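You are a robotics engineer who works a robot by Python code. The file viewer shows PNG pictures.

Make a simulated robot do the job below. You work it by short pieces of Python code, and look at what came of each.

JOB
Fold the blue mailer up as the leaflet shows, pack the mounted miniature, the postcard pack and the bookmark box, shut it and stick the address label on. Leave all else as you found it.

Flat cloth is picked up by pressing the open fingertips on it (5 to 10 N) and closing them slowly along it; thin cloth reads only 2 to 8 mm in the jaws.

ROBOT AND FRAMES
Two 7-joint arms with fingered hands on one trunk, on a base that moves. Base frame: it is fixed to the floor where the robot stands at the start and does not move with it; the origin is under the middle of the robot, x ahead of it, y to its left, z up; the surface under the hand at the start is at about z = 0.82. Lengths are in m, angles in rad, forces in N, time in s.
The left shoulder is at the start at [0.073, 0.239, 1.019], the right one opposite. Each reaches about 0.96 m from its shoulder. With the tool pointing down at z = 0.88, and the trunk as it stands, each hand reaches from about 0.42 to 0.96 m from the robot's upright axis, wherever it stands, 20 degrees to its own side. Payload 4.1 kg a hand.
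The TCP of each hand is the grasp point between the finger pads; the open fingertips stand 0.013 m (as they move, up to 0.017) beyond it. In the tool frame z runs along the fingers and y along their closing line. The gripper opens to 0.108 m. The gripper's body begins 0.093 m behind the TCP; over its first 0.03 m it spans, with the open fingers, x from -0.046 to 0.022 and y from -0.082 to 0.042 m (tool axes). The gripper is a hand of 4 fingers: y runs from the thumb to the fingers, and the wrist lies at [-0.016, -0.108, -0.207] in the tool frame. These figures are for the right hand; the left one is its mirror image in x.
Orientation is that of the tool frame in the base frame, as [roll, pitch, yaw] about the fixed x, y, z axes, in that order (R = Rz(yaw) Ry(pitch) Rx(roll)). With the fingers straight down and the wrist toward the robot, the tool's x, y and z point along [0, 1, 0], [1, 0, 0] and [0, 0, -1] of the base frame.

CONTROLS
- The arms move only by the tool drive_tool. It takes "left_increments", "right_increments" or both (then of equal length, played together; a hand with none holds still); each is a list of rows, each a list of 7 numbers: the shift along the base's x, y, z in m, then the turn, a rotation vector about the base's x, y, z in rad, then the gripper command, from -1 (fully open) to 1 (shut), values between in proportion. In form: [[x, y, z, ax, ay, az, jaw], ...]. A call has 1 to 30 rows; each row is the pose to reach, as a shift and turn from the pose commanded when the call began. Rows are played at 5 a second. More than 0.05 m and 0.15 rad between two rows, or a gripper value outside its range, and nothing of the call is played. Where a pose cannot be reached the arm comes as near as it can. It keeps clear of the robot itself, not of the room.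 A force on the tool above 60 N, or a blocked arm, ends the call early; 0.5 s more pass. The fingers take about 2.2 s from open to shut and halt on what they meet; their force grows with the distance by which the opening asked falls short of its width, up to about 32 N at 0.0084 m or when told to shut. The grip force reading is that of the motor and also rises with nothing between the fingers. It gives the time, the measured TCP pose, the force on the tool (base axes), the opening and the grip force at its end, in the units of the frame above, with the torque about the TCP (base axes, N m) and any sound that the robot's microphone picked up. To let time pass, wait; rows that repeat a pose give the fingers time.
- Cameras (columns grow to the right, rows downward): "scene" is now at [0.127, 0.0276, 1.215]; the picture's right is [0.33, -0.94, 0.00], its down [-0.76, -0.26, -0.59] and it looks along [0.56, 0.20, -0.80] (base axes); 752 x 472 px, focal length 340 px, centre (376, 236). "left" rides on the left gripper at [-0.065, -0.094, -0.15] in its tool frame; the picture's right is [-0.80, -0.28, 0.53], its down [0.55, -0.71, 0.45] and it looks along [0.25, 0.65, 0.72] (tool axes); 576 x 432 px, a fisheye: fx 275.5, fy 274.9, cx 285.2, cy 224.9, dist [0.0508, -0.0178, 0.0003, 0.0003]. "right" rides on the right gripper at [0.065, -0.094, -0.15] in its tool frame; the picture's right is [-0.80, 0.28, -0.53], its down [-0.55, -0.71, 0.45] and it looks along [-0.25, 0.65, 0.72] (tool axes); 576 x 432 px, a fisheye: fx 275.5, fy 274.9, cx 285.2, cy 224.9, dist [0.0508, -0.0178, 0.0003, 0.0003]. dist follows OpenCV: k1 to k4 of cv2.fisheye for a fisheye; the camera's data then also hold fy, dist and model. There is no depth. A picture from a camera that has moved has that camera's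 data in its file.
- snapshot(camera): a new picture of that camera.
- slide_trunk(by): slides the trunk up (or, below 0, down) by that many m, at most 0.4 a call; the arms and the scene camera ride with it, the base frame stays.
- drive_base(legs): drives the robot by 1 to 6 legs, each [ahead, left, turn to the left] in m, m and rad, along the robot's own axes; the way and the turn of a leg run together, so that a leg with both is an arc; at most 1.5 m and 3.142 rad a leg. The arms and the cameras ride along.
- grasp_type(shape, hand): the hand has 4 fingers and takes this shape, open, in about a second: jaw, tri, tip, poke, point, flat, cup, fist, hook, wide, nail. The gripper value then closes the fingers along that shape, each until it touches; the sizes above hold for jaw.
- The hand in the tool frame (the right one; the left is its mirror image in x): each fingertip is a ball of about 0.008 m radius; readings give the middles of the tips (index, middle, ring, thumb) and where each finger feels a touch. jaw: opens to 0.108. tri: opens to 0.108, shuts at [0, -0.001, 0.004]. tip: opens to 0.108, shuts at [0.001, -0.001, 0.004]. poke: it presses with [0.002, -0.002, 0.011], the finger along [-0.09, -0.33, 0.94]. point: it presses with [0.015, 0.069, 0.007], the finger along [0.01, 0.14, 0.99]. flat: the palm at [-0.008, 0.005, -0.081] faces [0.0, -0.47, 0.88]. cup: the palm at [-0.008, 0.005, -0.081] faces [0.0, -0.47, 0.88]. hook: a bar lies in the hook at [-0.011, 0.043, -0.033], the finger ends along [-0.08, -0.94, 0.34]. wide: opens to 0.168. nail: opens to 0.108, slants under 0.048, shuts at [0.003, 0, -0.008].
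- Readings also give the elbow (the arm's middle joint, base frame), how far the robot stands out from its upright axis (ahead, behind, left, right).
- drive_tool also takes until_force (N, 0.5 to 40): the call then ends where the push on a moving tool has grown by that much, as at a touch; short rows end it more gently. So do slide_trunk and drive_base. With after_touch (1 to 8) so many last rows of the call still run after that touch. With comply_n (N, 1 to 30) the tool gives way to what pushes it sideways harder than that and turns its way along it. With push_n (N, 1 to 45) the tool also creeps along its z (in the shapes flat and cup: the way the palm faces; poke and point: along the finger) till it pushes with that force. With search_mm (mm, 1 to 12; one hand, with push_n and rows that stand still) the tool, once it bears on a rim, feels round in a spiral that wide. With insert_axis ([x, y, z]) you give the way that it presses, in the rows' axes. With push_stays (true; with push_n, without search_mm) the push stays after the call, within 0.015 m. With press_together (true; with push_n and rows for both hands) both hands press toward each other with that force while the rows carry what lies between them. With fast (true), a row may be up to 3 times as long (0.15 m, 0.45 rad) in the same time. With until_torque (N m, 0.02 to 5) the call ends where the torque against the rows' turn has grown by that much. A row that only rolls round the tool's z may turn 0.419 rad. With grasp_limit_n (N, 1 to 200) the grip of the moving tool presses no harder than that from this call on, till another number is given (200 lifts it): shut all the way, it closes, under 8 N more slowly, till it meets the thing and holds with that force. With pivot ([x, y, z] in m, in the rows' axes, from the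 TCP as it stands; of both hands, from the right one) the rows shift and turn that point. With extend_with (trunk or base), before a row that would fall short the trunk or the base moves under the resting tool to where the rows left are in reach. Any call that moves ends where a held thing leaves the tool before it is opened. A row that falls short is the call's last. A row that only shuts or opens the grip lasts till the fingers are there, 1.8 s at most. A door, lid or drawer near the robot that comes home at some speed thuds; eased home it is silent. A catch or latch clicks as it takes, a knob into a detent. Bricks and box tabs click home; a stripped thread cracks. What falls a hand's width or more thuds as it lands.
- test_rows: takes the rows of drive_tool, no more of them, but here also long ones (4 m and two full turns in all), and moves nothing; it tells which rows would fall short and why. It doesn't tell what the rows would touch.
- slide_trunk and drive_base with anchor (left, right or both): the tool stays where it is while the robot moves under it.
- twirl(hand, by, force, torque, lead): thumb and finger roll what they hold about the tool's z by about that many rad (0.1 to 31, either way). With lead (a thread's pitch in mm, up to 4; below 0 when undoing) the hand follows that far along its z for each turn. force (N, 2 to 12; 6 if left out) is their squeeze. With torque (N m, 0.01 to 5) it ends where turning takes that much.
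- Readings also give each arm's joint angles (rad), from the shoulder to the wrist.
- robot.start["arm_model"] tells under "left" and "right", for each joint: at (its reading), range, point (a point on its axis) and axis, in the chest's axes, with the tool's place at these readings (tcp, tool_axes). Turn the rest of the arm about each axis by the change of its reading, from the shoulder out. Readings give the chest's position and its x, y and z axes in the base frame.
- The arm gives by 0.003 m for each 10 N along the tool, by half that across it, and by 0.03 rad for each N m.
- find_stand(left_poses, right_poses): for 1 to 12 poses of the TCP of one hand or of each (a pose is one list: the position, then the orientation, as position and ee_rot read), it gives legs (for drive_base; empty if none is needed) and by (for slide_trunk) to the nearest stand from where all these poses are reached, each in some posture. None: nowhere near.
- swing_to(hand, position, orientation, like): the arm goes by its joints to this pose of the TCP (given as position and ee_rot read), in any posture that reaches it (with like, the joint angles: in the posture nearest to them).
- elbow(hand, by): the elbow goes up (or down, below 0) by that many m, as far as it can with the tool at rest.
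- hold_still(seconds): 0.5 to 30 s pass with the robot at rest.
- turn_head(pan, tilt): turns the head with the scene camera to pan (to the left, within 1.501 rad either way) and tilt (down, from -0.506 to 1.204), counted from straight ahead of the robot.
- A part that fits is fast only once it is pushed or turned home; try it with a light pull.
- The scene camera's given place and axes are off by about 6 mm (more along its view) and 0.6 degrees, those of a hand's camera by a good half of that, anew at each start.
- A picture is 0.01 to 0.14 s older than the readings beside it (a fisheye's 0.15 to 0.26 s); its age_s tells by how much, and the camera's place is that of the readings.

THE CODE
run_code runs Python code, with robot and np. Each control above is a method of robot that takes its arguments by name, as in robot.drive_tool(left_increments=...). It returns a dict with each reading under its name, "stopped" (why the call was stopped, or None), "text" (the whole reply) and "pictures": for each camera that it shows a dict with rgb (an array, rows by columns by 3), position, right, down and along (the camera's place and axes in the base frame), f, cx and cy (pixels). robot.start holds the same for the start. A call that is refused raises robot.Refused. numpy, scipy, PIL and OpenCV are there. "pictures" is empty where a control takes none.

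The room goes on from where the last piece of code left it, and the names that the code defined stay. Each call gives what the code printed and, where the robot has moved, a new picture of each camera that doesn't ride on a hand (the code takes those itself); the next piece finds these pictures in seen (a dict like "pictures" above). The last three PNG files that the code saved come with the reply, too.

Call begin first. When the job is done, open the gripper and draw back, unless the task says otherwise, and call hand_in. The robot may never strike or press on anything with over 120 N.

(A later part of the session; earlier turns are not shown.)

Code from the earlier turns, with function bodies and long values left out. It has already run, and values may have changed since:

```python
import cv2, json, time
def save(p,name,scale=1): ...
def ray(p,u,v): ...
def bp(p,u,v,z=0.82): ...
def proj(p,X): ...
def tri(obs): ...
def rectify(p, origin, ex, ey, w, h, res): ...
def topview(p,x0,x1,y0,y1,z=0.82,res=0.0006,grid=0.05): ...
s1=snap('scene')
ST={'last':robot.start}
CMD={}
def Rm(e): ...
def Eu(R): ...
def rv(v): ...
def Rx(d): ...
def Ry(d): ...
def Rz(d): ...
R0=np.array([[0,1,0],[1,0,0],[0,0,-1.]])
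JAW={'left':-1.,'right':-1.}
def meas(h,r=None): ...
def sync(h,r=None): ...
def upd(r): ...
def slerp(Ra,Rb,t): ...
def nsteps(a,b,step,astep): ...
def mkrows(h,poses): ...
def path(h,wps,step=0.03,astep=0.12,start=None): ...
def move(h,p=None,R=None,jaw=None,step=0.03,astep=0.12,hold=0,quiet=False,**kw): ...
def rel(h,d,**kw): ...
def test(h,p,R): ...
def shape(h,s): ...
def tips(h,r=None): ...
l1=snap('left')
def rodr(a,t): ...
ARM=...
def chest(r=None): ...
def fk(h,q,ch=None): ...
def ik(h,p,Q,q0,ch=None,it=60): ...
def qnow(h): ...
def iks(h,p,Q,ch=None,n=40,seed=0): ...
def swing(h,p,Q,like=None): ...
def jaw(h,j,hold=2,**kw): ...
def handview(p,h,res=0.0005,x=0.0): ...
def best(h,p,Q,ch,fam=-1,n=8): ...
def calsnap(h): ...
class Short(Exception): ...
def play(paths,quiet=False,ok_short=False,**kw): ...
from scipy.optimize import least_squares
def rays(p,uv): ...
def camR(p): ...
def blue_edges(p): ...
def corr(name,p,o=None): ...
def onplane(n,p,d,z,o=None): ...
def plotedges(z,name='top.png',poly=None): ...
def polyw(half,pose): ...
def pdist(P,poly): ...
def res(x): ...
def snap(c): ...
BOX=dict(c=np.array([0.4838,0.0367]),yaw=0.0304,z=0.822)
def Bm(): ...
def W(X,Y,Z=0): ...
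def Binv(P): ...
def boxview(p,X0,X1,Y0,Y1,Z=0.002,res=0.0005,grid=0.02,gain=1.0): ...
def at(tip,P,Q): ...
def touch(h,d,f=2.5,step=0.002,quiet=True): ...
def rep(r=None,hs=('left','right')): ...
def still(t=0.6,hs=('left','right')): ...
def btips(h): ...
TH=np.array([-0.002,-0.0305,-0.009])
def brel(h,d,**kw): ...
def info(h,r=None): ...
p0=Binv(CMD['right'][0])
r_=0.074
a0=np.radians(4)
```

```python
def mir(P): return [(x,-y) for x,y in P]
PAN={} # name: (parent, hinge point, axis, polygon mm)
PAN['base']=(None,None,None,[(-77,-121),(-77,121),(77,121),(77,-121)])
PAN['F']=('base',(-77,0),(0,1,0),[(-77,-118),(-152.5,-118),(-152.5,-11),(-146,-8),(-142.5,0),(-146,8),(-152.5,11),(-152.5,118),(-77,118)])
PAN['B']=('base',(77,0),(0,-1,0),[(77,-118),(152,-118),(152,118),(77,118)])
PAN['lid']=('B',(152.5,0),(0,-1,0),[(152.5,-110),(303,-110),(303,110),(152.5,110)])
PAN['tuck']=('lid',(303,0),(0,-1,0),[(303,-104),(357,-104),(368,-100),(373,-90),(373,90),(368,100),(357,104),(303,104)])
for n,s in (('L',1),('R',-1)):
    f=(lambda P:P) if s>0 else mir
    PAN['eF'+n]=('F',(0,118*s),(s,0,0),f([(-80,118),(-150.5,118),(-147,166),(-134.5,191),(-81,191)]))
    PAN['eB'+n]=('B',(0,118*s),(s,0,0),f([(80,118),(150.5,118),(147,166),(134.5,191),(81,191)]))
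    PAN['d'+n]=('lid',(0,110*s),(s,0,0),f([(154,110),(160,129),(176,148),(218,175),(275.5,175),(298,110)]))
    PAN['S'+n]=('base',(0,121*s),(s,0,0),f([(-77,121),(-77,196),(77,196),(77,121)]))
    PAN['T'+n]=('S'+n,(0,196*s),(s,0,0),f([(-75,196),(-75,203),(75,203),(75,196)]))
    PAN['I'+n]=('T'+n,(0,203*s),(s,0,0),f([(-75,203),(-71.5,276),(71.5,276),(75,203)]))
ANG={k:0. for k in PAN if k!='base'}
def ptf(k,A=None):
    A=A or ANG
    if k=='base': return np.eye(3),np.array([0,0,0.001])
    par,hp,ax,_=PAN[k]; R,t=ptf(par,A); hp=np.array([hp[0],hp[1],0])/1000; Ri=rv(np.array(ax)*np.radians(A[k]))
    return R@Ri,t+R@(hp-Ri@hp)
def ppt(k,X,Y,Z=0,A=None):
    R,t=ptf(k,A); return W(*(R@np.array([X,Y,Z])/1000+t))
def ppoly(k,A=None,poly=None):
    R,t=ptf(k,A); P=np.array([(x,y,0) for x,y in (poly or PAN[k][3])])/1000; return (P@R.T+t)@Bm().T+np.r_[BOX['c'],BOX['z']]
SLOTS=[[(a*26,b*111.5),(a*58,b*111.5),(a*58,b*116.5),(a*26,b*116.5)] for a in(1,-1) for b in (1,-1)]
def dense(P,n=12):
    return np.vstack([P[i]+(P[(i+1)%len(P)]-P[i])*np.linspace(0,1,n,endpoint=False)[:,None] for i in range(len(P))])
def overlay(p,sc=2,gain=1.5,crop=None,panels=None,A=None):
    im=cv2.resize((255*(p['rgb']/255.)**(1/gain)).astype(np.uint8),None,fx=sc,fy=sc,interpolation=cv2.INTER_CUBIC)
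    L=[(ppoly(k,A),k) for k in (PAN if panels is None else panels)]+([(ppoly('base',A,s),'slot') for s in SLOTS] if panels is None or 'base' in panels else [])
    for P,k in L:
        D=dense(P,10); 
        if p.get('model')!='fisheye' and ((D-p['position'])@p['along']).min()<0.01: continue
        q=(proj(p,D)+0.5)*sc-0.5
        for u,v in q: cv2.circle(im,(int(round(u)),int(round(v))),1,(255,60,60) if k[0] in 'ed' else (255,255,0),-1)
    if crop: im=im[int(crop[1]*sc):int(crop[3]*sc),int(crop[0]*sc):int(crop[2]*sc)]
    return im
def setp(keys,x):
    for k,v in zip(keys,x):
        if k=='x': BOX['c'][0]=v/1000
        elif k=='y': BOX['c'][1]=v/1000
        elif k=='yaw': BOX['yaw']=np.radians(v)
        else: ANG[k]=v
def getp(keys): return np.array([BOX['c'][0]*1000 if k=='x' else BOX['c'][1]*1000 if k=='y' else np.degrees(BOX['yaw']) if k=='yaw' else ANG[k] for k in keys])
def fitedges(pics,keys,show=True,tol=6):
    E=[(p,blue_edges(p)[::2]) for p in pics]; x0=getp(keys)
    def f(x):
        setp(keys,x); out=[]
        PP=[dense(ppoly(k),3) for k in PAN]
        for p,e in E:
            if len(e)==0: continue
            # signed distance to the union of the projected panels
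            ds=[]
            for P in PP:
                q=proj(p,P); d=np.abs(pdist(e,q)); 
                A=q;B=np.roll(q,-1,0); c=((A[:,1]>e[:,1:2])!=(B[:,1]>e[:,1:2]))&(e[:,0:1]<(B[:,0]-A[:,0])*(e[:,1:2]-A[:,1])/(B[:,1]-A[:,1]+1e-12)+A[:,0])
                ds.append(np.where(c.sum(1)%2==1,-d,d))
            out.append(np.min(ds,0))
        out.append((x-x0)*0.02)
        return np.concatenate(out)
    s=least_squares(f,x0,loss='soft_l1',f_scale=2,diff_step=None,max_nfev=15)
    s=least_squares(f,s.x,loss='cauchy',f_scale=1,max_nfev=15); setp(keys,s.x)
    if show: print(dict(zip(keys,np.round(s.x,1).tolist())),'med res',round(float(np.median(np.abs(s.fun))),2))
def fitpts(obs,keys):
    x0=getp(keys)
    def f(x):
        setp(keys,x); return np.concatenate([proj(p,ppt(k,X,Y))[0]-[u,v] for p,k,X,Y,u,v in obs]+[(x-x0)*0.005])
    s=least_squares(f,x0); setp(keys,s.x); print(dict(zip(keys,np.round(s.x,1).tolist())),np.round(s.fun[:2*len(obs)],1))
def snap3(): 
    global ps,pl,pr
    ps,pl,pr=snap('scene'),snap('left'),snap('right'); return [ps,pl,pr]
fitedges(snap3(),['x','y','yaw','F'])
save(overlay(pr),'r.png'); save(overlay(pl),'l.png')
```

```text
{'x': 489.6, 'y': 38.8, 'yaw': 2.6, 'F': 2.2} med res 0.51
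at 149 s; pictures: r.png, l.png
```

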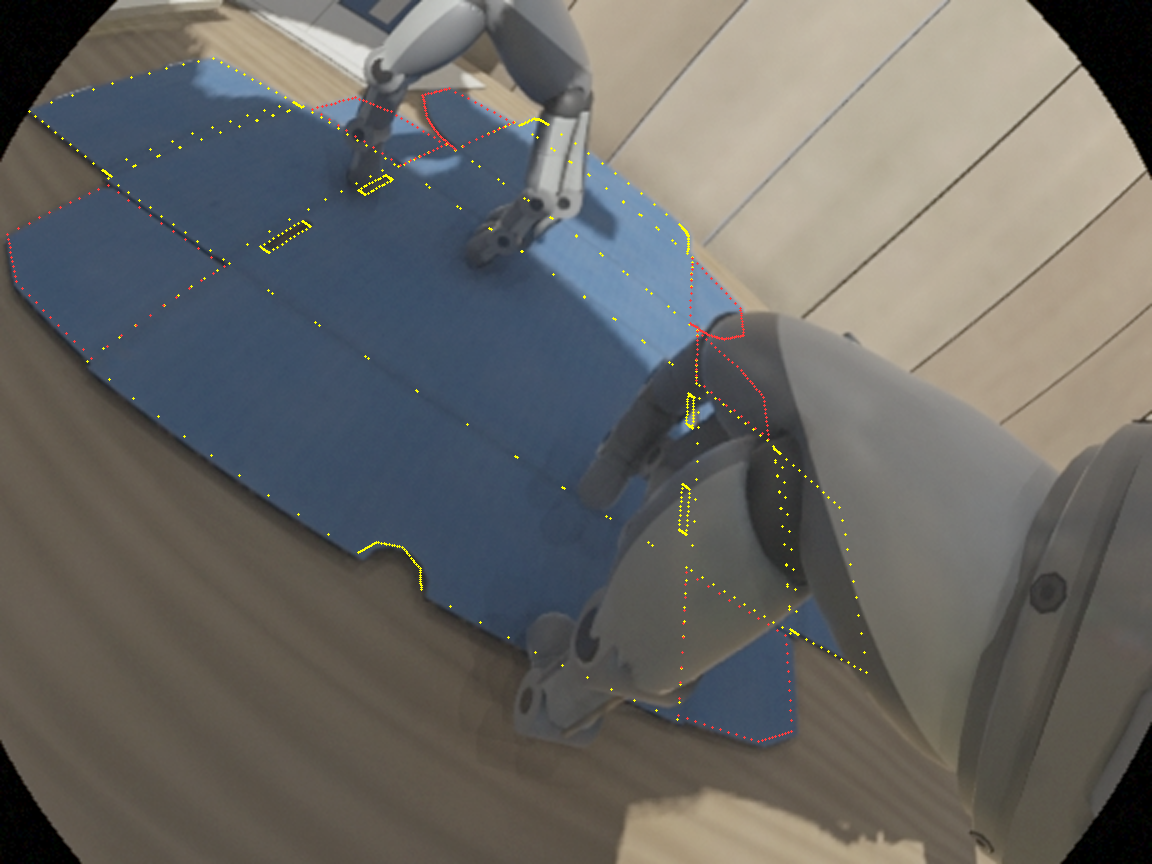

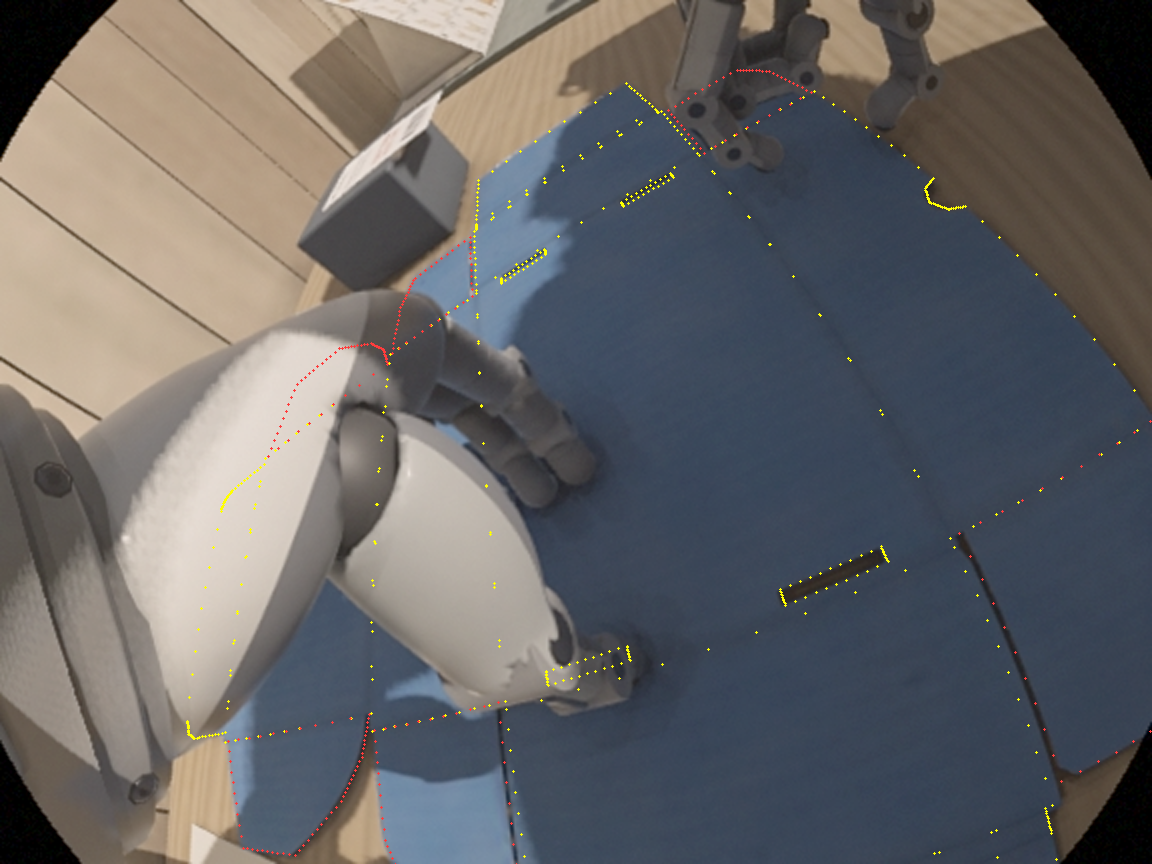

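```python
r=play({'left':[(*CMD['left'],JAW['left'])]*4},push_n=14,push_stays=True)
QR=Bm()@Ry(-12)@R0
move('right',at(TH,W(-0.170,-0.03,0.018),QR),QR,hold=2,quiet=True)
touch('right',[0,0,-0.02],2.0); info('right')
touch('right',Bm()@[0.02,0,0.0003],3.5,step=0.0015); r=upd(robot.hold_still(seconds=0.5)); info('right')
def pushmove(h,d,axis,n,f,**kw):
    P=path(h,[(CMD[h][0]+Bm()@np.array(d,float),)],step=np.linalg.norm(d)/n+1e-9)
    return play({h:P},quiet=True,push_n=f,insert_axis=list(map(float,Bm()@np.array(axis,float))),**kw)
for k in range(3):
    r=pushmove('right',[0,0,0.005],[1,0,0],5,4); info('right')
    if r.get('right_touch') is None: break
print(r['text'][-400:])
fitedges(snap3(),['x','y','yaw','F'])
save(overlay(pr),'r.png')
```

```text
L box [27.6 79.9 13.7] F [0.7, -0.81, 12.31] T [0.19, 0.07, 0.0] gap 0.0604 gf 0.3 err [0. 0. 0.]
   left_touch: [[-0.0123, 0.0403, 0.0121], [0.0126, 0.0378, 0.0121], -, [-0.0001, -0.0402, 0.0131]]
R box [-136.9  -26.2    5.1] F [-1.0, -0.8, 2.0] T [0.01, 0.04, 0.0] gap 0.0457 gf 0.1 err [0. 0. 0.]
STOPPED stopped in row 5 (right hand): the force on the tool changed by as much as was asked; the commanded pose now l
   left_touch: [[-0.0121, 0.0392, 0.012], [0.0121, 0.0384, 0.0117], -, [0.0009, -0.0414, 0.0118]] | right_touch: [-, -, -, [0.003, -0.0279, 0.0004]]
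R [-136.9  -26.2    5.1] F [-1.0, -0.8, 2.0] idx [-109.1  -26.5   19.5] th [-169.1  -28.5    7.4] touch [None, None, None, [0.003, -0.0279, 0.0004]] STOP
R box [-125.3  -26.5    6.2] F [-3.5, -1.0, 0.9] T [0.0, 0.05, -0.02] gap 0.0472 gf 0.1 err [0. 0. 0.]
STOPPED stopped in row 11 (right hand): the force on the tool changed by as much as was asked; the commanded pose now 
   left_touch: [[-0.0114, 0.0403, 0.0125], [0.0114, 0.0381, 0.0119], -, [0.0006, -0.0404, 0.0119]] | right_touch: [-, -, -, [-0.0038, -0.0279, 0.0004]]
R [-125.7  -26.6    6.1] F [-3.46, -0.96, 0.21] idx [-97.9 -26.9  20.5] th [-158.9  -28.2    8.4] touch [None, None, None, [-0.0051, -0.0281, 0.0]] None
R [-126.4  -27.    10.4] F [-3.5, -0.3, -1.0] idx [-98.6 -27.4  24.8] th [-159.7  -28.7   12.7] touch [None, None, None, [-0.0069, -0.0276, 0.0004]] None
R [-125.4  -26.6   16.1] F [0.0, 0.8, 0.8] idx [-97.6 -26.9  30.5] th [-154.7  -27.2   19.3] touch None None
.113, -1.66, 1.593]
right_elbow: [0.1954, -0.3526, 0.9746]
right joints allow a turn about the tool's z of: [0.873, -4.363]
trunk travel left (down, up): [-0.729, 0.211]
robot x, y, heading: [-0.138, 0.0402, 0.002]
stands out: [0.707, 0.289, 0.497, 0.456]
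chest position: [-0.1347, 0.0401, 1.2215]
chest axes: [[1.0, 0.0, -0.0027], [0.0, 1.0, 0.0], [0.0027, 0.0, 1.0]]
head pan, tilt: [-0.002, 1.051]
{'x': 489.1, 'y': 37.9, 'yaw': 2.7, 'F': 2.6} med res 0.52
at 158 s; pictures: scene, r.png
```

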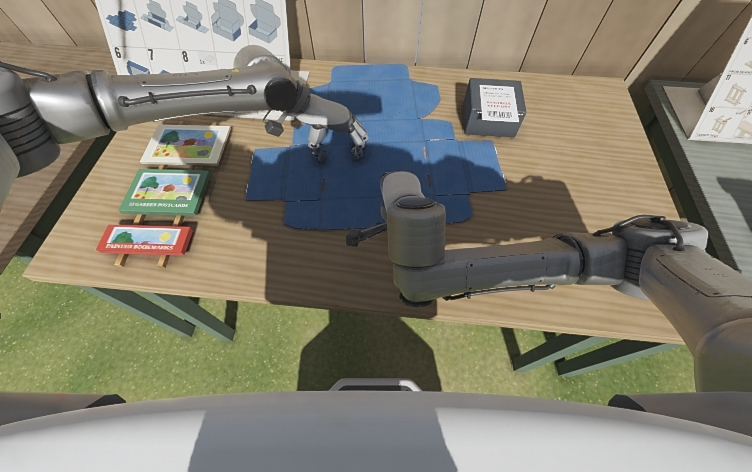

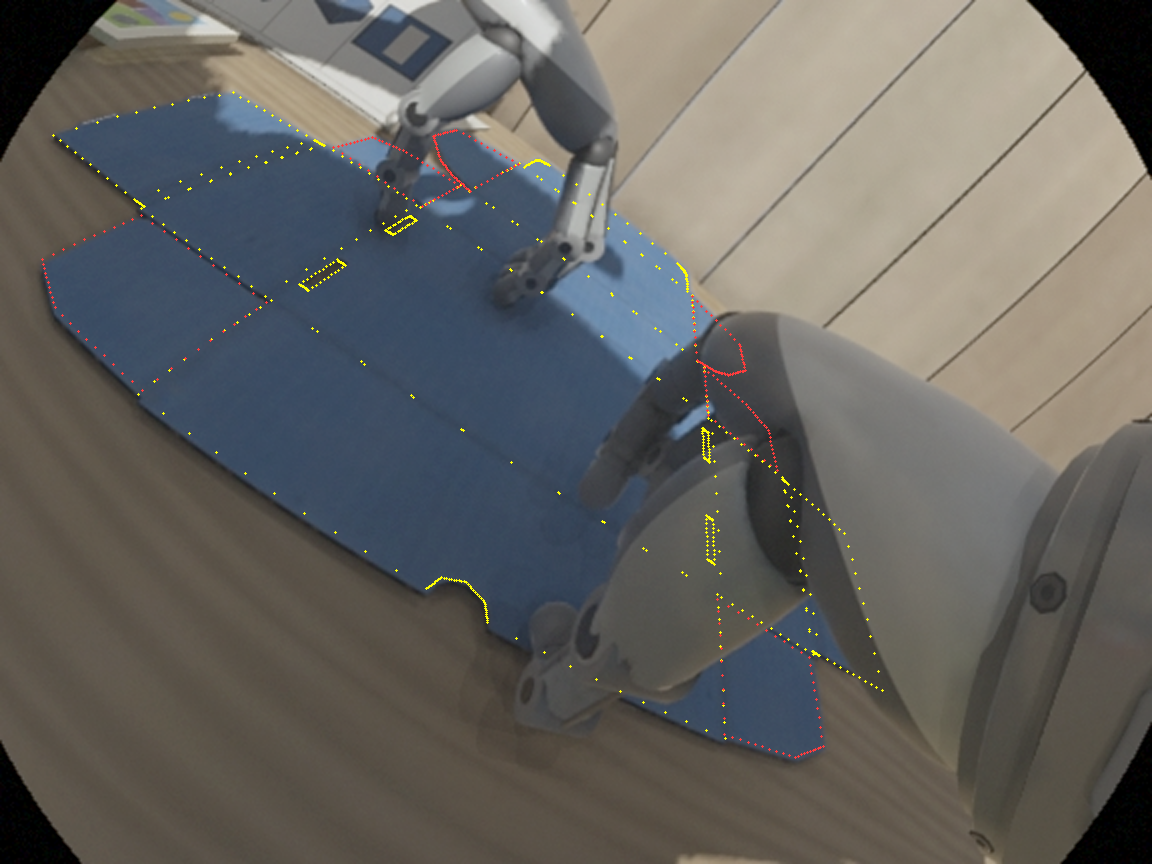

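```python
def touch(h,d,f=2.5,step=0.002):
    P=path(h,[(CMD[h][0]+np.array(d,float),)],step)
    for i in range(0,len(P),30):
        r=upd(robot.drive_tool(**{h+'_increments':mkrows(h,P[i:i+30])},until_force=f)); sync(h)
        if r['stopped']: break
    return r
def probe(h,fi,Q,P):
    tip=np.array(ST['last'][h+'_fingertips'][fi])
    move(h,at(tip,P+[0,0,0.03],Q),Q,quiet=True); move(h,at(tip,P+[0,0,0.016],Q),Q,hold=2,quiet=True)
    touch(h,[0,0,-0.014],2.5); rel(h,[0,0,-0.0005],hold=1,quiet=True); out=[]
    for k in range(3):
        r=upd(robot.hold_still(seconds=0.5)); t=(r.get(h+'_touch') or [None]*4)
        if t[fi] is not None: out.append(meas(h)[1]@(np.array(t[fi])-np.array(r[h+'_fingertips'][fi])))
    print('tipZ',btips(h)[fi][2],'F',r[h+'_mean force'],'off',np.round(np.mean(out,0)*1000,1) if out else None,[i for i in range(4) if t[i] is not None])
    rel(h,[0,0,0.015],quiet=True)
brel('right',[-0.03,-0.05,0.03],quiet=True)
Pp=np.array([0.30,-0.26,0.821])
move('right',Pp+[0,0,0.06],R0,quiet=True)
for t in [0,8,16,24,32]:
    print('index nail tilt',t,end=' '); probe('right',0,Ry(t+4)@R0,Pp+[0.04,0,0])
rel('right',[0,0,0.02],quiet=True); shape('right','jaw')
for t in [20,35,50,62]:
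    print('thumb jaw tilt',t,end=' '); probe('right',3,Ry(-t)@R0,Pp+[0.02,0,0])
```

```text
index nail tilt 0 tipZ 8.8 F [-0.83, -0.18, 0.93] off [-2.7  3.  -8.6] [0]
index nail tilt 8 tipZ 8.9 F [0.41, 0.26, 1.39] off [-3.6  2.9 -8.1] [0]
index nail tilt 16 tipZ 6.6 F [0.71, 0.04, 1.98] off [-3.6  2.9 -7.8] [0]
index nail tilt 24 tipZ 7.0 F [-0.45, -0.43, 2.66] off [ 3.4  3.3 -8.1] [0]
index nail tilt 32 tipZ 8.1 F [-0.13, -0.5, 2.45] off [17.7  0.5 -8.9] [0]
thumb jaw tilt 20 tipZ 7.6 F [0.01, -0.32, 1.65] off [-5.7  3.  -8.8] [3]
thumb jaw tilt 35 tipZ 8.9 F [0.46, -0.1, 0.17] off None []
thumb jaw tilt 50 tipZ 9.6 F [-0.46, 0.01, 1.0] off [-0.1  3.1 -9.5] []
thumb jaw tilt 62 tipZ 24.4 F [0.18, -0.18, -0.08] off None []
at 219 s; hardest press of base, trunk or arm so far: 67 N; pictures: scene
```

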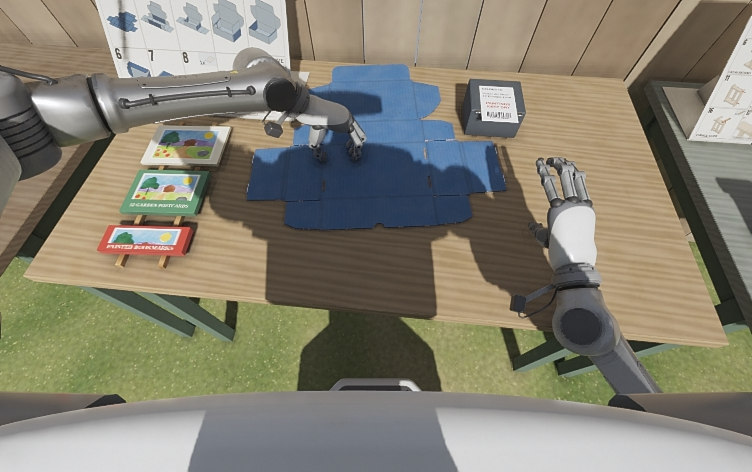

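```python
print(ST['last']['text'])
x,R,Ps,As=fk('right',qnow('right')); print(Ps); print(As[5])
save(snap('left'),'l.png',2)
move('right',CMD['right'][0]+[0.02,0,0.10],Ry(-15)@R0)
print(qnow('right'),ST['last']['right_elbow'])
```

```text
t: 219.4
left_position: [0.5169, 0.1193, 0.8357]
left_ee_rot: [3.12, -0.007, 0.21]
left_force: [1.9, 0.5, 4.4]
left_torque: [-0.1, -0.03, -0.05]
left_finger_gap: 0.0534
left_finger_force: 0.7
left_shape: jaw
left_fingertips: [[-0.0085, 0.0336, 0.0048], [0.01, 0.0322, 0.0038], [0.0276, 0.0277, -0.0001], [0.0028, -0.0358, 0.0025]]
left_touch: [[-0.0134, 0.0354, 0.0137], -, -, [0.0012, -0.0407, 0.0122]]
left_joint angles: [1.124, 0.791, -1.339, 1.63, 1.587, -0.707, -0.436]
left_elbow: [0.2708, 0.4669, 1.1429]
right_position: [0.3485, -0.2514, 0.9117]
right_ee_rot: [2.037, 0.007, 1.576]
right_force: [-0.8, -0.3, -0.4]
right_torque: [-0.01, -0.03, -0.02]
right_finger_gap: 0.107
right_finger_force: 0.0
right_shape: jaw
right_fingertips: [[0.0082, 0.0614, 0.0043], [-0.0088, 0.0617, 0.0044], [-0.0264, 0.0619, 0.0015], [-0.0069, -0.0605, 0.0023]]
right_joint angles: [-0.398, 0.59, -0.236, 2.035, -1.836, -0.417, 2.265]
right_elbow: [-0.1963, -0.4014, 0.9186]
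right joints allow a turn about the tool's z of: [1.047, -4.887]
the right forearm leant on something, up to 49 N
trunk travel left (down, up): [-0.732, 0.208]
robot x, y, heading: [-0.138, 0.0402, 0.002]
stands out: [0.708, 0.289, 0.497, 0.519]
chest position: [-0.1367, 0.04, 1.2245]
chest axes: [[1.0, -0.0001, -0.0025], [0.0001, 1.0, 0.0005], [0.0025, -0.0005, 1.0]]
head pan, tilt: [-0.002, 1.051]
hardest press of base, trunk or arm so far: 67 N
stops so far: 1
[[-0.0701 -0.1275  1.2244]
 [-0.0786 -0.2006  1.2258]
 [-0.1212 -0.2618  1.1385]
 [-0.1931 -0.4019  0.9193]
 [-0.0915 -0.3824  0.8812]
 [ 0.1114 -0.2699  0.9096]
 [ 0.1656 -0.2697  0.9195]]
[-0.1407  0.6433  0.7526]
R box [-135.5 -283.   190. ] F [0.1, 0.3, 0.6] T [0.01, 0.01, -0.03] gap 0.107 gf 0.0 err [ 2.7 -2.8 -4.1]
   left_touch: [[-0.0127, 0.0351, 0.0126], -, -, [0.0018, -0.0402, 0.0117]] | hardest press of base, trunk or arm so far: 67 N | stops so far: 1
[ 0.302  0.175  0.527  2.475 -2.754  1.934  3.   ] [0.0762, -0.2731, 0.8739]
at 222 s; hardest press of base, trunk or arm so far: 67 N; pictures: scene, l.png
```

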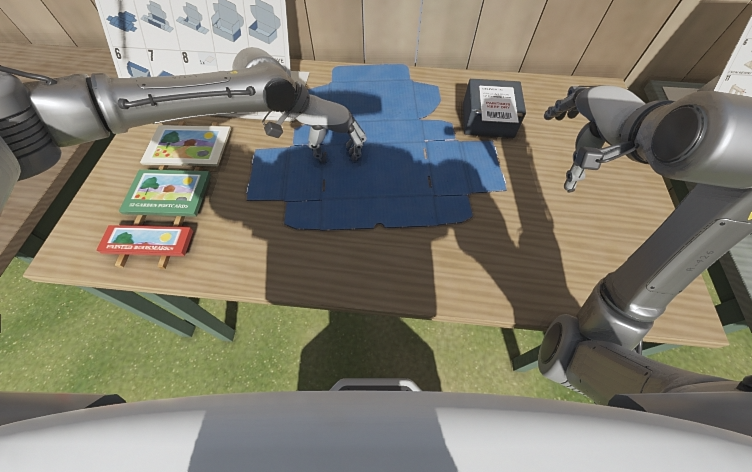

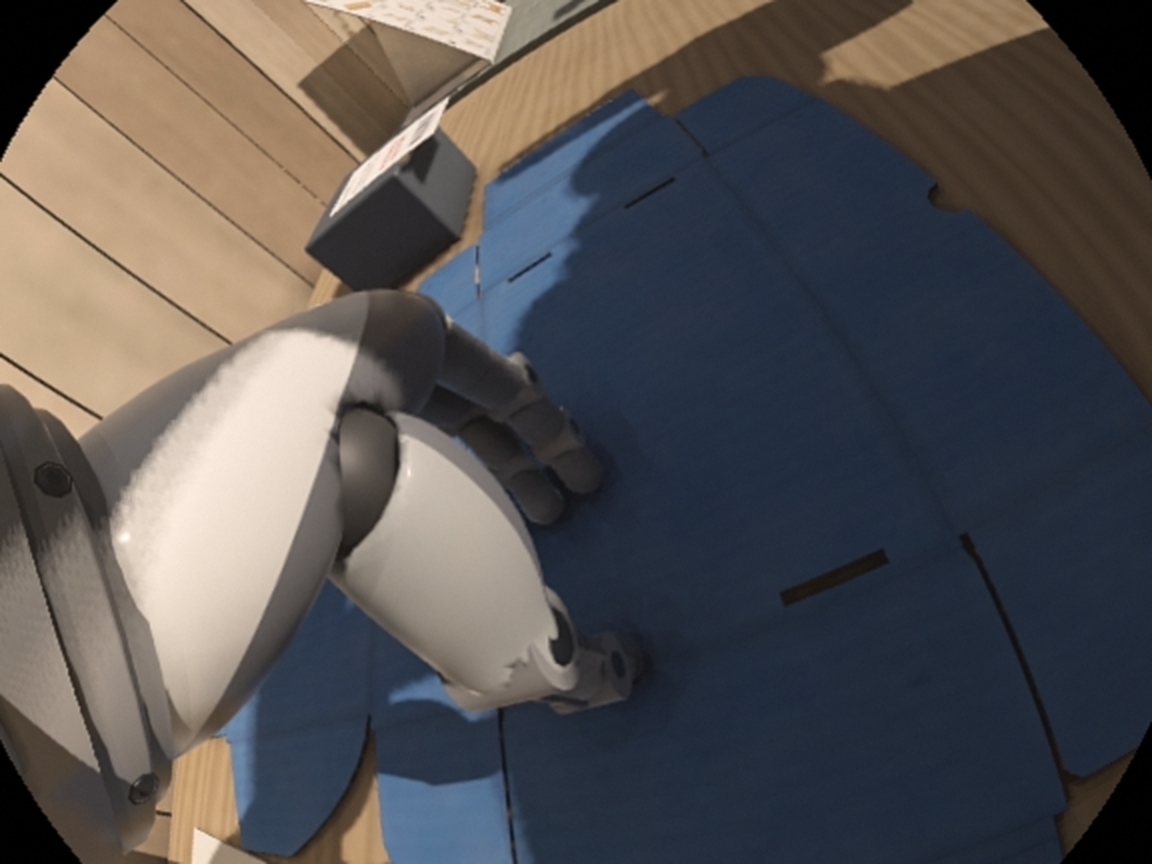

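```python
rel('left',[0,0,0.05],quiet=True)
r=upd(robot.slide_trunk(by=0.15)); sync('left');sync('right'); rep()
swing('right',[0.45,-0.21,1.22],Rz(20)@R0,[1.0232,1.32,-0.7906,2.284,1.1856,-1.2688,0.8764])
```

```text
L box [ 27.5  79.6 211.3] F [0.1, -0.7, -0.1] T [0.0, -0.02, -0.04] gap 0.0645 gf 0.0 err [0. 0. 0.]
R box [-133.5 -284.2  338.4] F [-0.4, -0.2, -0.2] T [0.02, 0.04, 0.01] gap 0.107 gf 0.0 err [0. 0. 0.]
   hardest press of base, trunk or arm so far: 67 N | stops so far: 1
R box [ -49.8 -245.7  399.5] F [-0.4, 0.0, 0.8] T [-0.06, 0.0, 0.01] gap 0.107 gf 0.0 err [0. 0. 0.]
   hardest press of base, trunk or arm so far: 67 N | stops so far: 1
[ 0.963  1.318 -0.805  2.304  1.119 -1.239  0.89 ]
at 232 s; hardest press of base, trunk or arm so far: 67 N; pictures: scene
```

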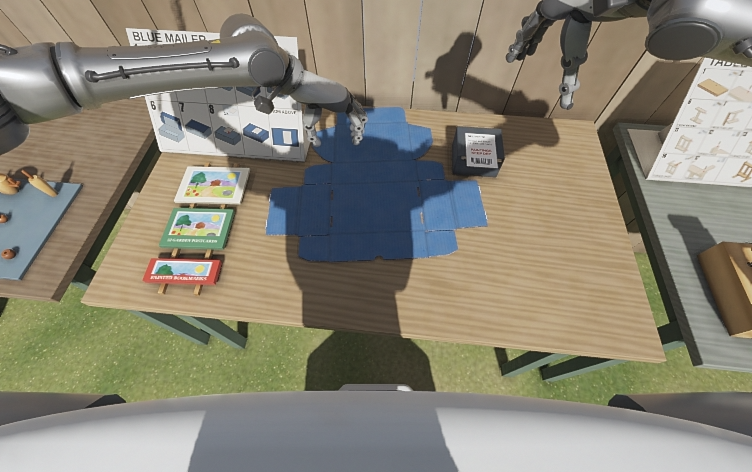

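```python
ps=snap('scene')
for n,uv in dict(FL=(81,302),FR=(666,359),BR=(597,122)).items(): print(n,bp(ps,*uv,0.821))
r=upd(robot.slide_trunk(by=-0.15)); sync('left');sync('right')
TFL=bp(ps,81,302,0.821);TFR=bp(ps,666,359,0.821);TBR=bp(ps,597,122,0.821)
ty=(TFL-TFR)/np.linalg.norm(TFL-TFR); tx=np.array([ty[1],-ty[0],0]); print(tx,ty,(TBR-TFR)@tx,np.linalg.norm(TFL-TFR))
def sdbox(P,c,Rb,hs):
    q=np.abs((P-c)@Rb)-hs; return np.linalg.norm(np.maximum(q,0),axis=1)+np.minimum(q.max(1),0)
TR=np.array([tx,ty,[0,0,1]]).T; TD=(TBR-TFR)@tx
s1c=corr('scene',s1); LBL=bp(s1c,253,261,0.821); LBR=bp(s1c,400,316,0.821); LTL,e=tri([(s1c,284,145),(corr('left',l1),108,154)]); print(LBL,LBR,LTL)
lx=(LBR-LBL)/np.linalg.norm(LBR-LBL); ly=LTL-LBL; ly-=lx*(ly@lx); LH=np.linalg.norm(ly); ly/=LH
OBS={'table':((TFL+TFR)/2+tx*TD/2-[0,0,0.03],TR,np.array([TD/2,1.5,0.03])),
     'fence':((TFL+TFR)/2+tx*(TD+0.12),TR,np.array([0.1,2,1.5])),
     'leaflet':((LBL+LBR)/2+ly*LH/2,np.array([lx,ly,np.cross(lx,ly)]).T,np.array([0.21,LH/2,0.003])),
     'disp':(np.array([0.645,-0.235,0.861]),TR,np.array([0.075,0.065,0.04])),
     'items':(np.array([0.44,0.48,0.84]),TR,np.array([0.19,0.09,0.022]))}
def armsph(h,q,ch=None):
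    x,R,Ps,As=fk(h,q,ch); w=Ps[5]; sgn=-1 if h=='right' else 1
    m=1 if h=='right' else -1
    S=[(Ps[3],0.085),(Ps[4],0.075),(w,0.062),(Ps[6],0.05),((Ps[2]+Ps[3])/2,0.075),(x+R@[m*0.065,-0.094,-0.15],0.022)]
    for sg in (sgn,):
        e=w+sg*As[5]*0.075; S+=[(e,0.055),((e+Ps[4])/2,0.055)]
    return np.array([s[0] for s in S]),np.array([s[1] for s in S])
def clear(h,q,ch=None):
    P,rr=armsph(h,q,ch); o={k:(sdbox(P,*v)-rr) for k,v in OBS.items()}; k=min(o,key=lambda k:o[k].min()); return o[k].min(),k,int(o[k].argmin())
def predict(h,P,q=None):
    q=qnow(h) if q is None else q; out=[]
    for p,Q,j in P:
        q,e=ik(h,p,Q,q,it=20); out.append((q,e))
    return out
class Unsafe(Exception): pass
_play2=play
def play(paths,quiet=False,ok_short=False,check=True,**kw):
    if check:
        pr_={h:predict(h,P) for h,P in paths.items()}
        for h,o in pr_.items():
            for i,(q,e) in enumerate(o):
                c=clear(h,q)
                if c[0]<0.015: raise Unsafe(f'{h} row {i} clearance {c}')
                if e>0.004: raise Unsafe(f'{h} row {i} ik {e} {q}')
        n=len(next(iter(paths.values())))
        for i in range(n):
            ql=pr_['left'][i][0] if 'left' in pr_ else qnow('left'); qr=pr_['right'][i][0] if 'right' in pr_ else qnow('right')
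            (A,ra),(B,rb)=armsph('left',ql),armsph('right',qr); d=np.linalg.norm(A[:,None]-B[None],axis=2)-ra[:,None]-rb[None]
            if d.min()<0.005: raise Unsafe(f'arms row {i} {d.min()} {np.unravel_index(d.argmin(),d.shape)}')
    r=_play2(paths,quiet=quiet,ok_short=ok_short,**kw)
    if 'leant' in r['text']: raise Unsafe(r['text'])
    for h in paths:
        if r[h+'_elbow'][2]<1.03: print('  low elbow',h,r[h+'_elbow'])
    return r
_rep2=rep
def rep(r=None,hs=('left','right')):
    r=dict(r or ST['last']); r['text']='\n'.join(l for l in r['text'].split('\n') if not l.startswith(('hardest press of base, trunk or arm so far: 67 N','stops so far'))); _rep2(r,hs)
ps=snap('scene'); im=cv2.resize(ps['rgb'],None,fx=2,fy=2)
for h in ARM:
    P,rr=armsph(h,qnow(h)); 
    for p,r_ in zip(P,rr):
        z=(p-ps['position'])@ps['along']
        if z>0.05: u,v=proj(ps,p)[0]*2; cv2.circle(im,(int(u),int(v)),int(2*340*r_/z),(255,0,0),1)
save(im,'s.png')
qbad=np.array([-0.398,0.59,-0.236,2.035,-1.836,-0.417,2.265]); print(clear('right',qbad))
```

```text
FL [0.2331 0.6924 0.821 ]
FR [ 0.1125 -0.5555  0.821 ]
BR [ 0.7978 -0.6334  0.821 ]
[ 0.9954 -0.0962  0.    ] [ 0.0962  0.9954 -0.    ] 0.6896574193749296 1.2537805071881558
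[0.6798 0.6467 0.821 ] [0.6444 0.2319 0.821 ] [0.8313 0.6347 1.0849]
(np.float64(-0.027202944556291252), 'table', 6)
at 234 s; hardest press of base, trunk or arm so far: 67 N; pictures: scene, s.png
```

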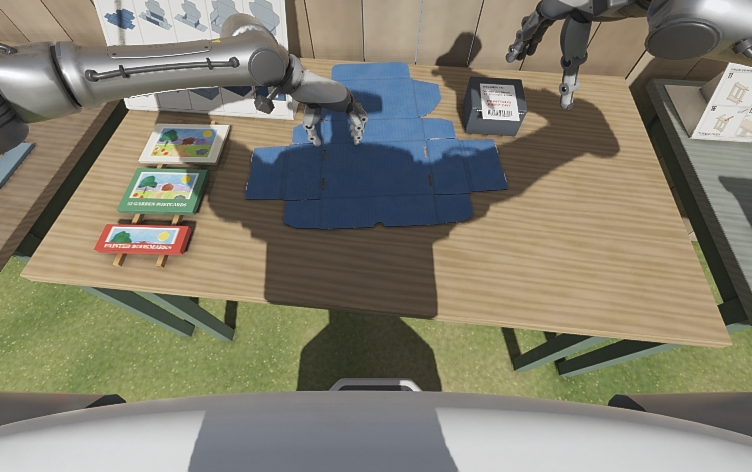

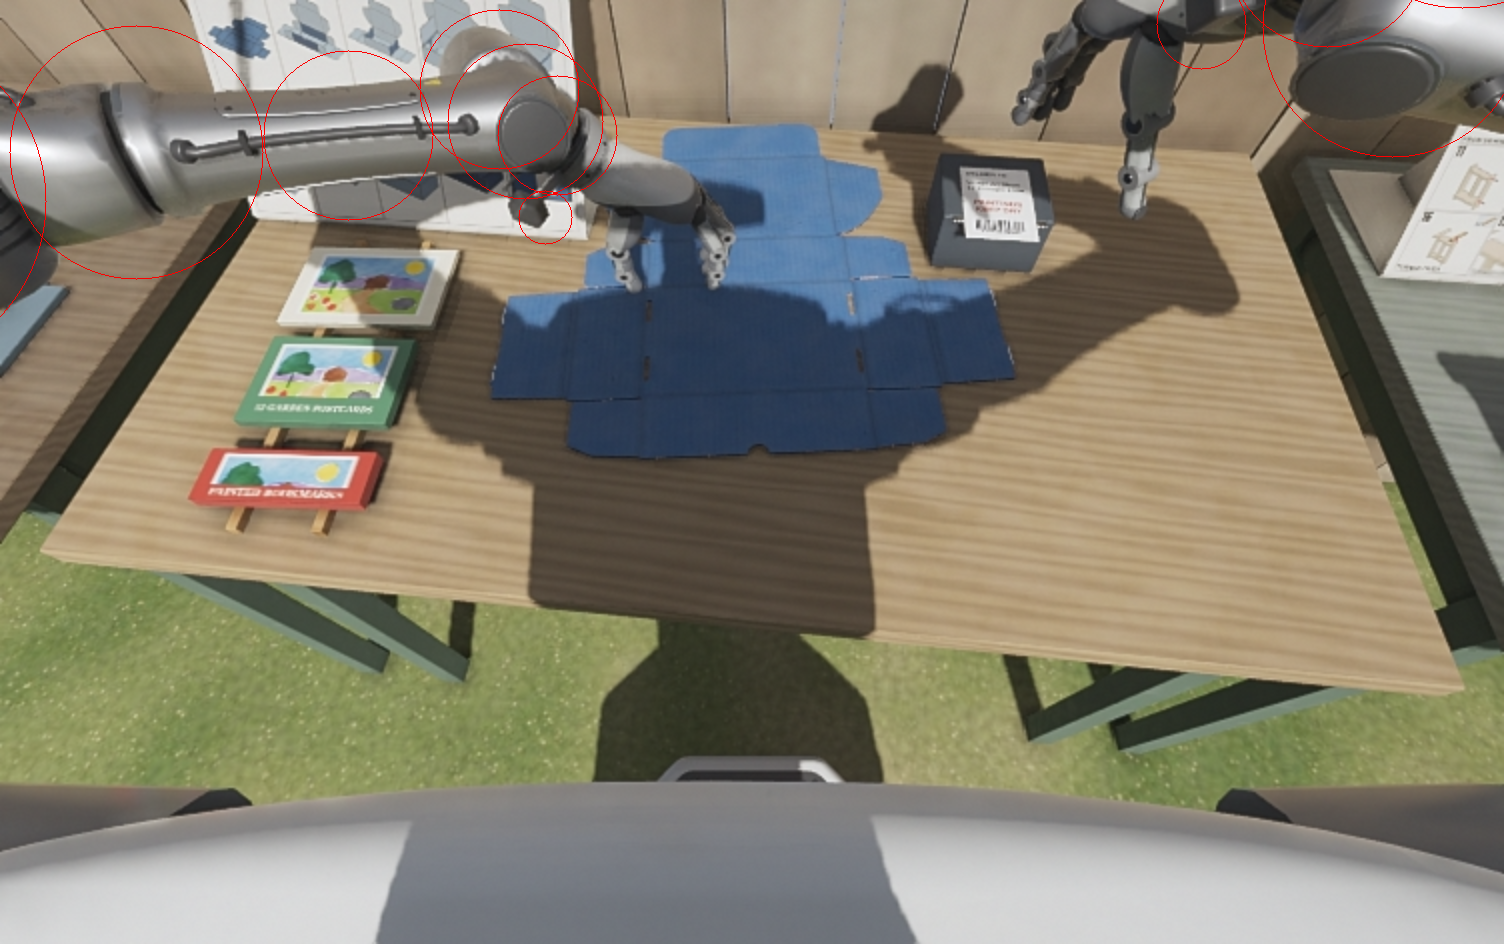

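```python
rel('left',[0,0,0.03],quiet=True)
move('right',[0.45,-0.28,1.0],Rz(30)@R0,quiet=True)
r=upd(robot.drive_base(legs=[[-0.13,-0.03,0]])); sync('left');sync('right'); print(r['robot x, y, heading'])
QL=Bm()@Rz(-70)@R0
move('left',W(0.0,0.03,0.05),QL,jaw=-0.7,hold=2)
fitedges(snap3(),['x','y','yaw'])
ANG['F']=0
move('left',W(0.0,0.03,0.025),hold=2,quiet=True)
touch('left',[0,0,-0.02],3); r=play({'left':[(*CMD['left'],JAW['left'])]*4},push_n=7); print(btips('left'))
def drag(h,c,yaw,f=7,n=12):
    # move the box frame to centre c, yaw with the pressing hand
    p,Q=CMD[h]; c0=np.r_[BOX['c'],p[2]]; P=[]; dy=yaw-BOX['yaw']
    for k in range(1,n+1):
        t=k/n; Rr=rv([0,0,dy*t]); P.append((c0+(np.r_[c,p[2]]-c0)*t+Rr@(p-c0),Rr@Q,JAW[h]))
    r=play({h:P},push_n=f); BOX['c']=np.array(c,float); BOX['yaw']=yaw; return r
drag('left',[0.42,0.03],BOX['yaw'],n=8)
fitedges(snap3(),['x','y','yaw'])
```

```text
[-0.2726, 0.0109, -0.005]
L box [-1.9 29.6 50.7] F [0.34, 0.25, -0.14] T [-0.01, -0.03, -0.03] gap 0.0952 gf 0.1 err [-1.9 -0.5  0.7]
{'x': 488.9, 'y': 37.1, 'yaw': 2.7} med res 0.38
L box [ 1.4 29.1 13.7] F [-0.49, 0.48, 4.9] T [-0.3, -0.18, -0.03] gap 0.0949 gf 3.4 err [0. 0. 0.]
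   left_touch: [-, [0.0114, 0.0542, 0.0114], -, -]
[[ 11.9 -25.5   9. ]
 [ 28.8 -16.5   9.8]
 [ 45.9 -12.4  13.5]
 [-11.4  81.3  10. ]]
L box [-45.6  26.9  15.1] F [0.4, 0.7, 2.1] T [-0.08, -0.08, 0.05] gap 0.0937 gf 0.0 err [0. 0. 0.]
STOPPED stopped in row 7 (left hand): the held thing left the tool; the commanded pose is now the measured one
   left_touch: [-, [0.01, 0.0538, 0.0132], -, -]
{'x': 412.3, 'y': 33.1, 'yaw': 3.2} med res 3.25
at 246 s; hardest press of base, trunk or arm so far: 67 N; pictures: scene
```

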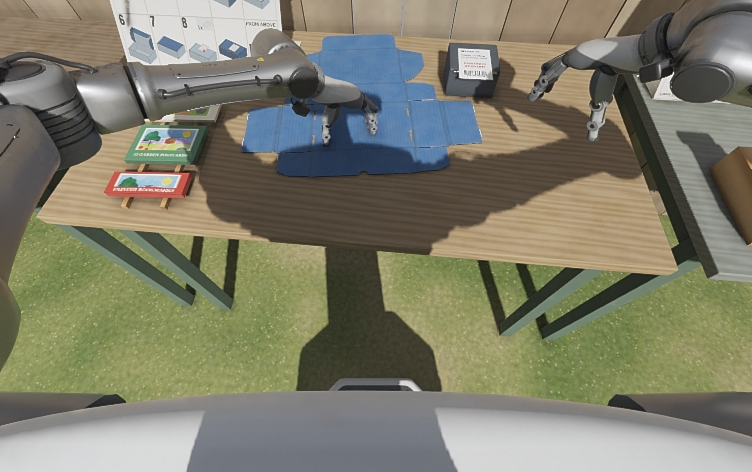

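```python
for x in [0.44,0.465,0.489]:
    BOX['c']=np.array([x,0.033]); BOX['yaw']=0.047; fitedges([ps,pl,pr],['x','y','yaw'])
save(overlay(ps,3,crop=(200,10,540,210)),'s.png'); save(overlay(pl),'l.png')
```

```text
{'x': 412.3, 'y': 33.1, 'yaw': 3.2} med res 3.25
{'x': 488.3, 'y': 36.6, 'yaw': 2.9} med res 0.53
{'x': 488.3, 'y': 36.6, 'yaw': 2.9} med res 0.53
at 246 s; hardest press of base, trunk or arm so far: 67 N; pictures: s.png, l.png
```

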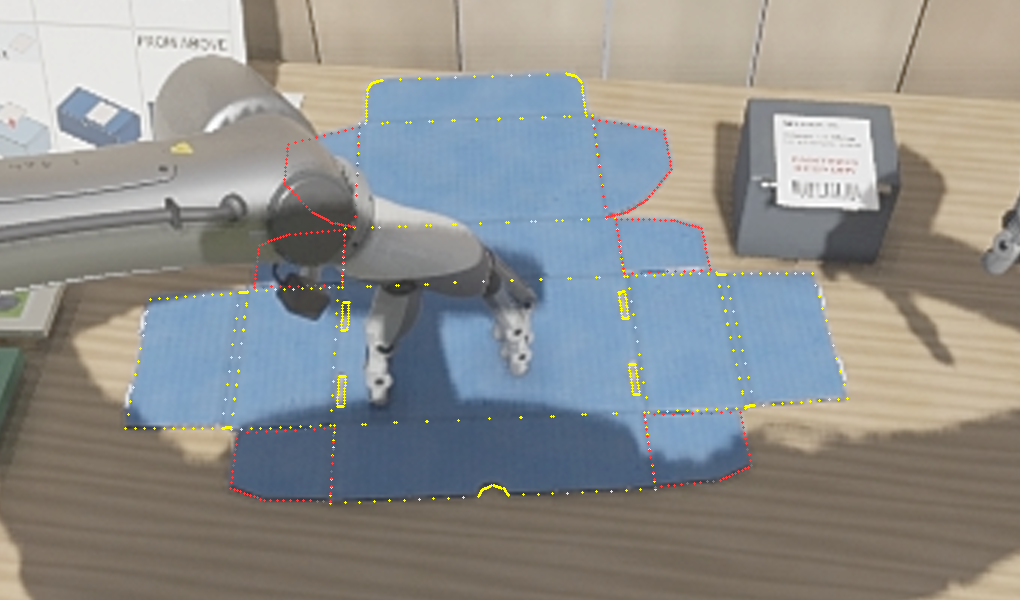

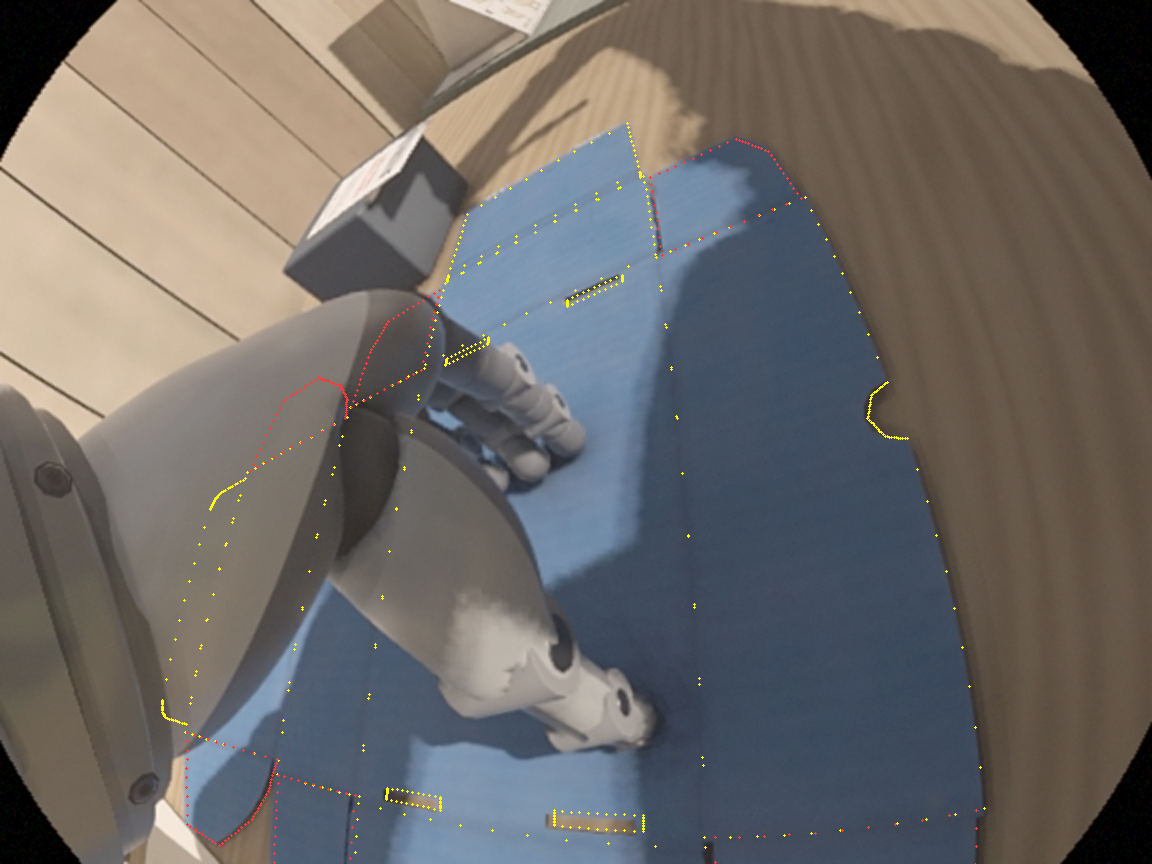

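```python
rel('left',[0,0,0.05],quiet=True); shape('left','flat')
FT=np.array(ST['last']['left_fingertips']); print(FT)
QL=Bm()@Rz(-35)@Ry(0)@R0
mid=FT[:3].mean(0)
move('left',at(mid,W(0.04,0.0,0.05),QL),QL,quiet=True)
move('left',at(mid,W(0.04,0.0,0.022),QL),QL,hold=2,quiet=True); print(btips('left'))
touch('left',[0,0,-0.02],3); info('left')
r=play({'left':[(*CMD['left'],JAW['left'])]*4},push_n=8,insert_axis=[0,0,-1]); print(btips('left'))
def drag(h,c,yaw,n=12,**kw):
    p,Q=CMD[h]; c0=np.r_[BOX['c'],p[2]]; P=[]; dy=yaw-BOX['yaw']; b0=Binv(meas(h)[0])
    for k in range(1,n+1):
        t=k/n; Rr=rv([0,0,dy*t]); P.append((c0+(np.r_[c,p[2]]-c0)*t+Rr@(p-c0),Rr@Q,JAW[h]))
    r=play({h:P},**kw); return r
drag('left',BOX['c']+[-0.025,0],BOX['yaw'],n=5,push_n=8,insert_axis=[0,0,-1])
BOX['c']=BOX['c']+[-0.012,0]
fitedges(snap3(),['x','y','yaw'])
```

```text
[[-0.0122  0.1021 -0.0244]
 [ 0.0107  0.1111 -0.0174]
 [ 0.0351  0.1004 -0.0211]
 [-0.013   0.0497 -0.0266]]
[[ 27.2 -18.2  23.8]
 [ 50.   -5.6  18.4]
 [ 55.8  19.8  22.8]
 [-14.4  10.1  28.3]]
L [-51.4  52.6 -15.4] F [0.5, 0.4, 1.6] idx [ 25.8 -17.3  12.2] th [-15.9  11.   16.1] touch [None, [0.0122, 0.1163, -0.0161], None, None] STOP
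L box [-51.5  50.9 -17.5] F [-0.53, 0.31, 4.6] T [-0.36, -0.63, 0.03] gap 0.0 gf 0.1 err [0. 0. 0.]
   left_touch: [-, [0.0106, 0.116, -0.0167], -, -]
[[ 25.4 -19.   11. ]
 [ 48.9  -7.5   7. ]
 [ 54.   18.9  10.5]
 [-16.3   9.2  14.4]]
L box [-74.5  52.  -19.6] F [2.0, 0.5, 6.5] T [-0.38, -0.7, 0.18] gap 0.0 gf 0.0 err [0. 0. 0.]
   left_touch: [-, [0.0117, 0.1159, -0.0177], -, -]
{'x': 484.5, 'y': 36.8, 'yaw': 2.7} med res 0.43
at 256 s; hardest press of base, trunk or arm so far: 67 N; pictures: scene
```

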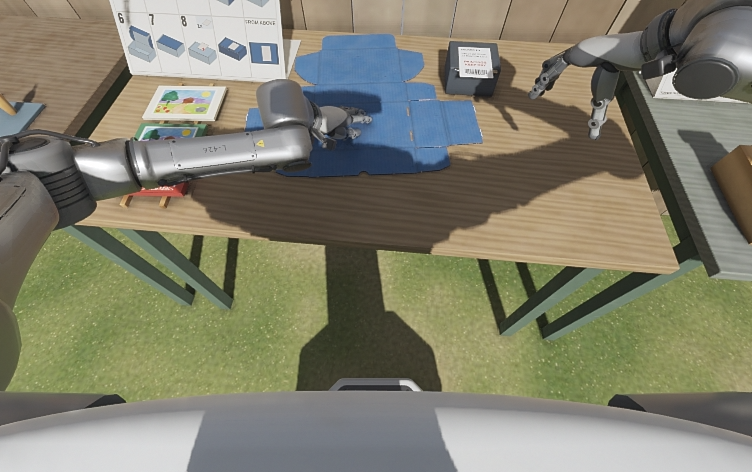

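```python
print(ST['last']['left_fingertips'],btips('left'))
for k in range(3):
    r=play({'left':path('left',[(CMD['left'][0]+[-0.008,0,0],)],step=0.004)},quiet=True,push_n=8,insert_axis=[0,0,-1]); print(r['left_force'],r['left_touch'],r['left_fingertips'][1],np.round(tips('left')[1]*1000,1))
    fitedges(snap3(),['x','y','yaw'])
save(pl,'l.png',2); save(pr,'r.png',2)
```

```text
[[-0.0127, 0.1037, -0.0263], [0.0117, 0.1159, -0.0229], [0.0348, 0.1052, -0.0255], [-0.0136, 0.0534, -0.0308]] [[  6.5 -17.8   9.4]
 [ 30.5  -4.7   6.4]
 [ 34.8  20.4   8.8]
 [-35.4  10.2  12.6]]
[3.3, -0.5, 8.1] [None, [0.0112, 0.1157, -0.0166], None, None] [0.0109, 0.1155, -0.0232] [506.6  32.8 828.8]
{'x': 480.5, 'y': 36.6, 'yaw': 2.7} med res 0.86
[2.5, -0.3, 8.6] [None, [0.0108, 0.1139, -0.0161], None, None] [0.0109, 0.1144, -0.0216] [499.5  33.4 827.6]
{'x': 479.7, 'y': 36.9, 'yaw': 2.6} med res 0.58
[2.6, 0.2, 9.0] [None, [0.0112, 0.1145, -0.0167], None, None] [0.0104, 0.1138, -0.021] [488.   33.5 827.6]
{'x': 478.1, 'y': 37.2, 'yaw': 2.6} med res 0.61
at 258 s; hardest press of base, trunk or arm so far: 67 N; pictures: scene, l.png, r.png
```

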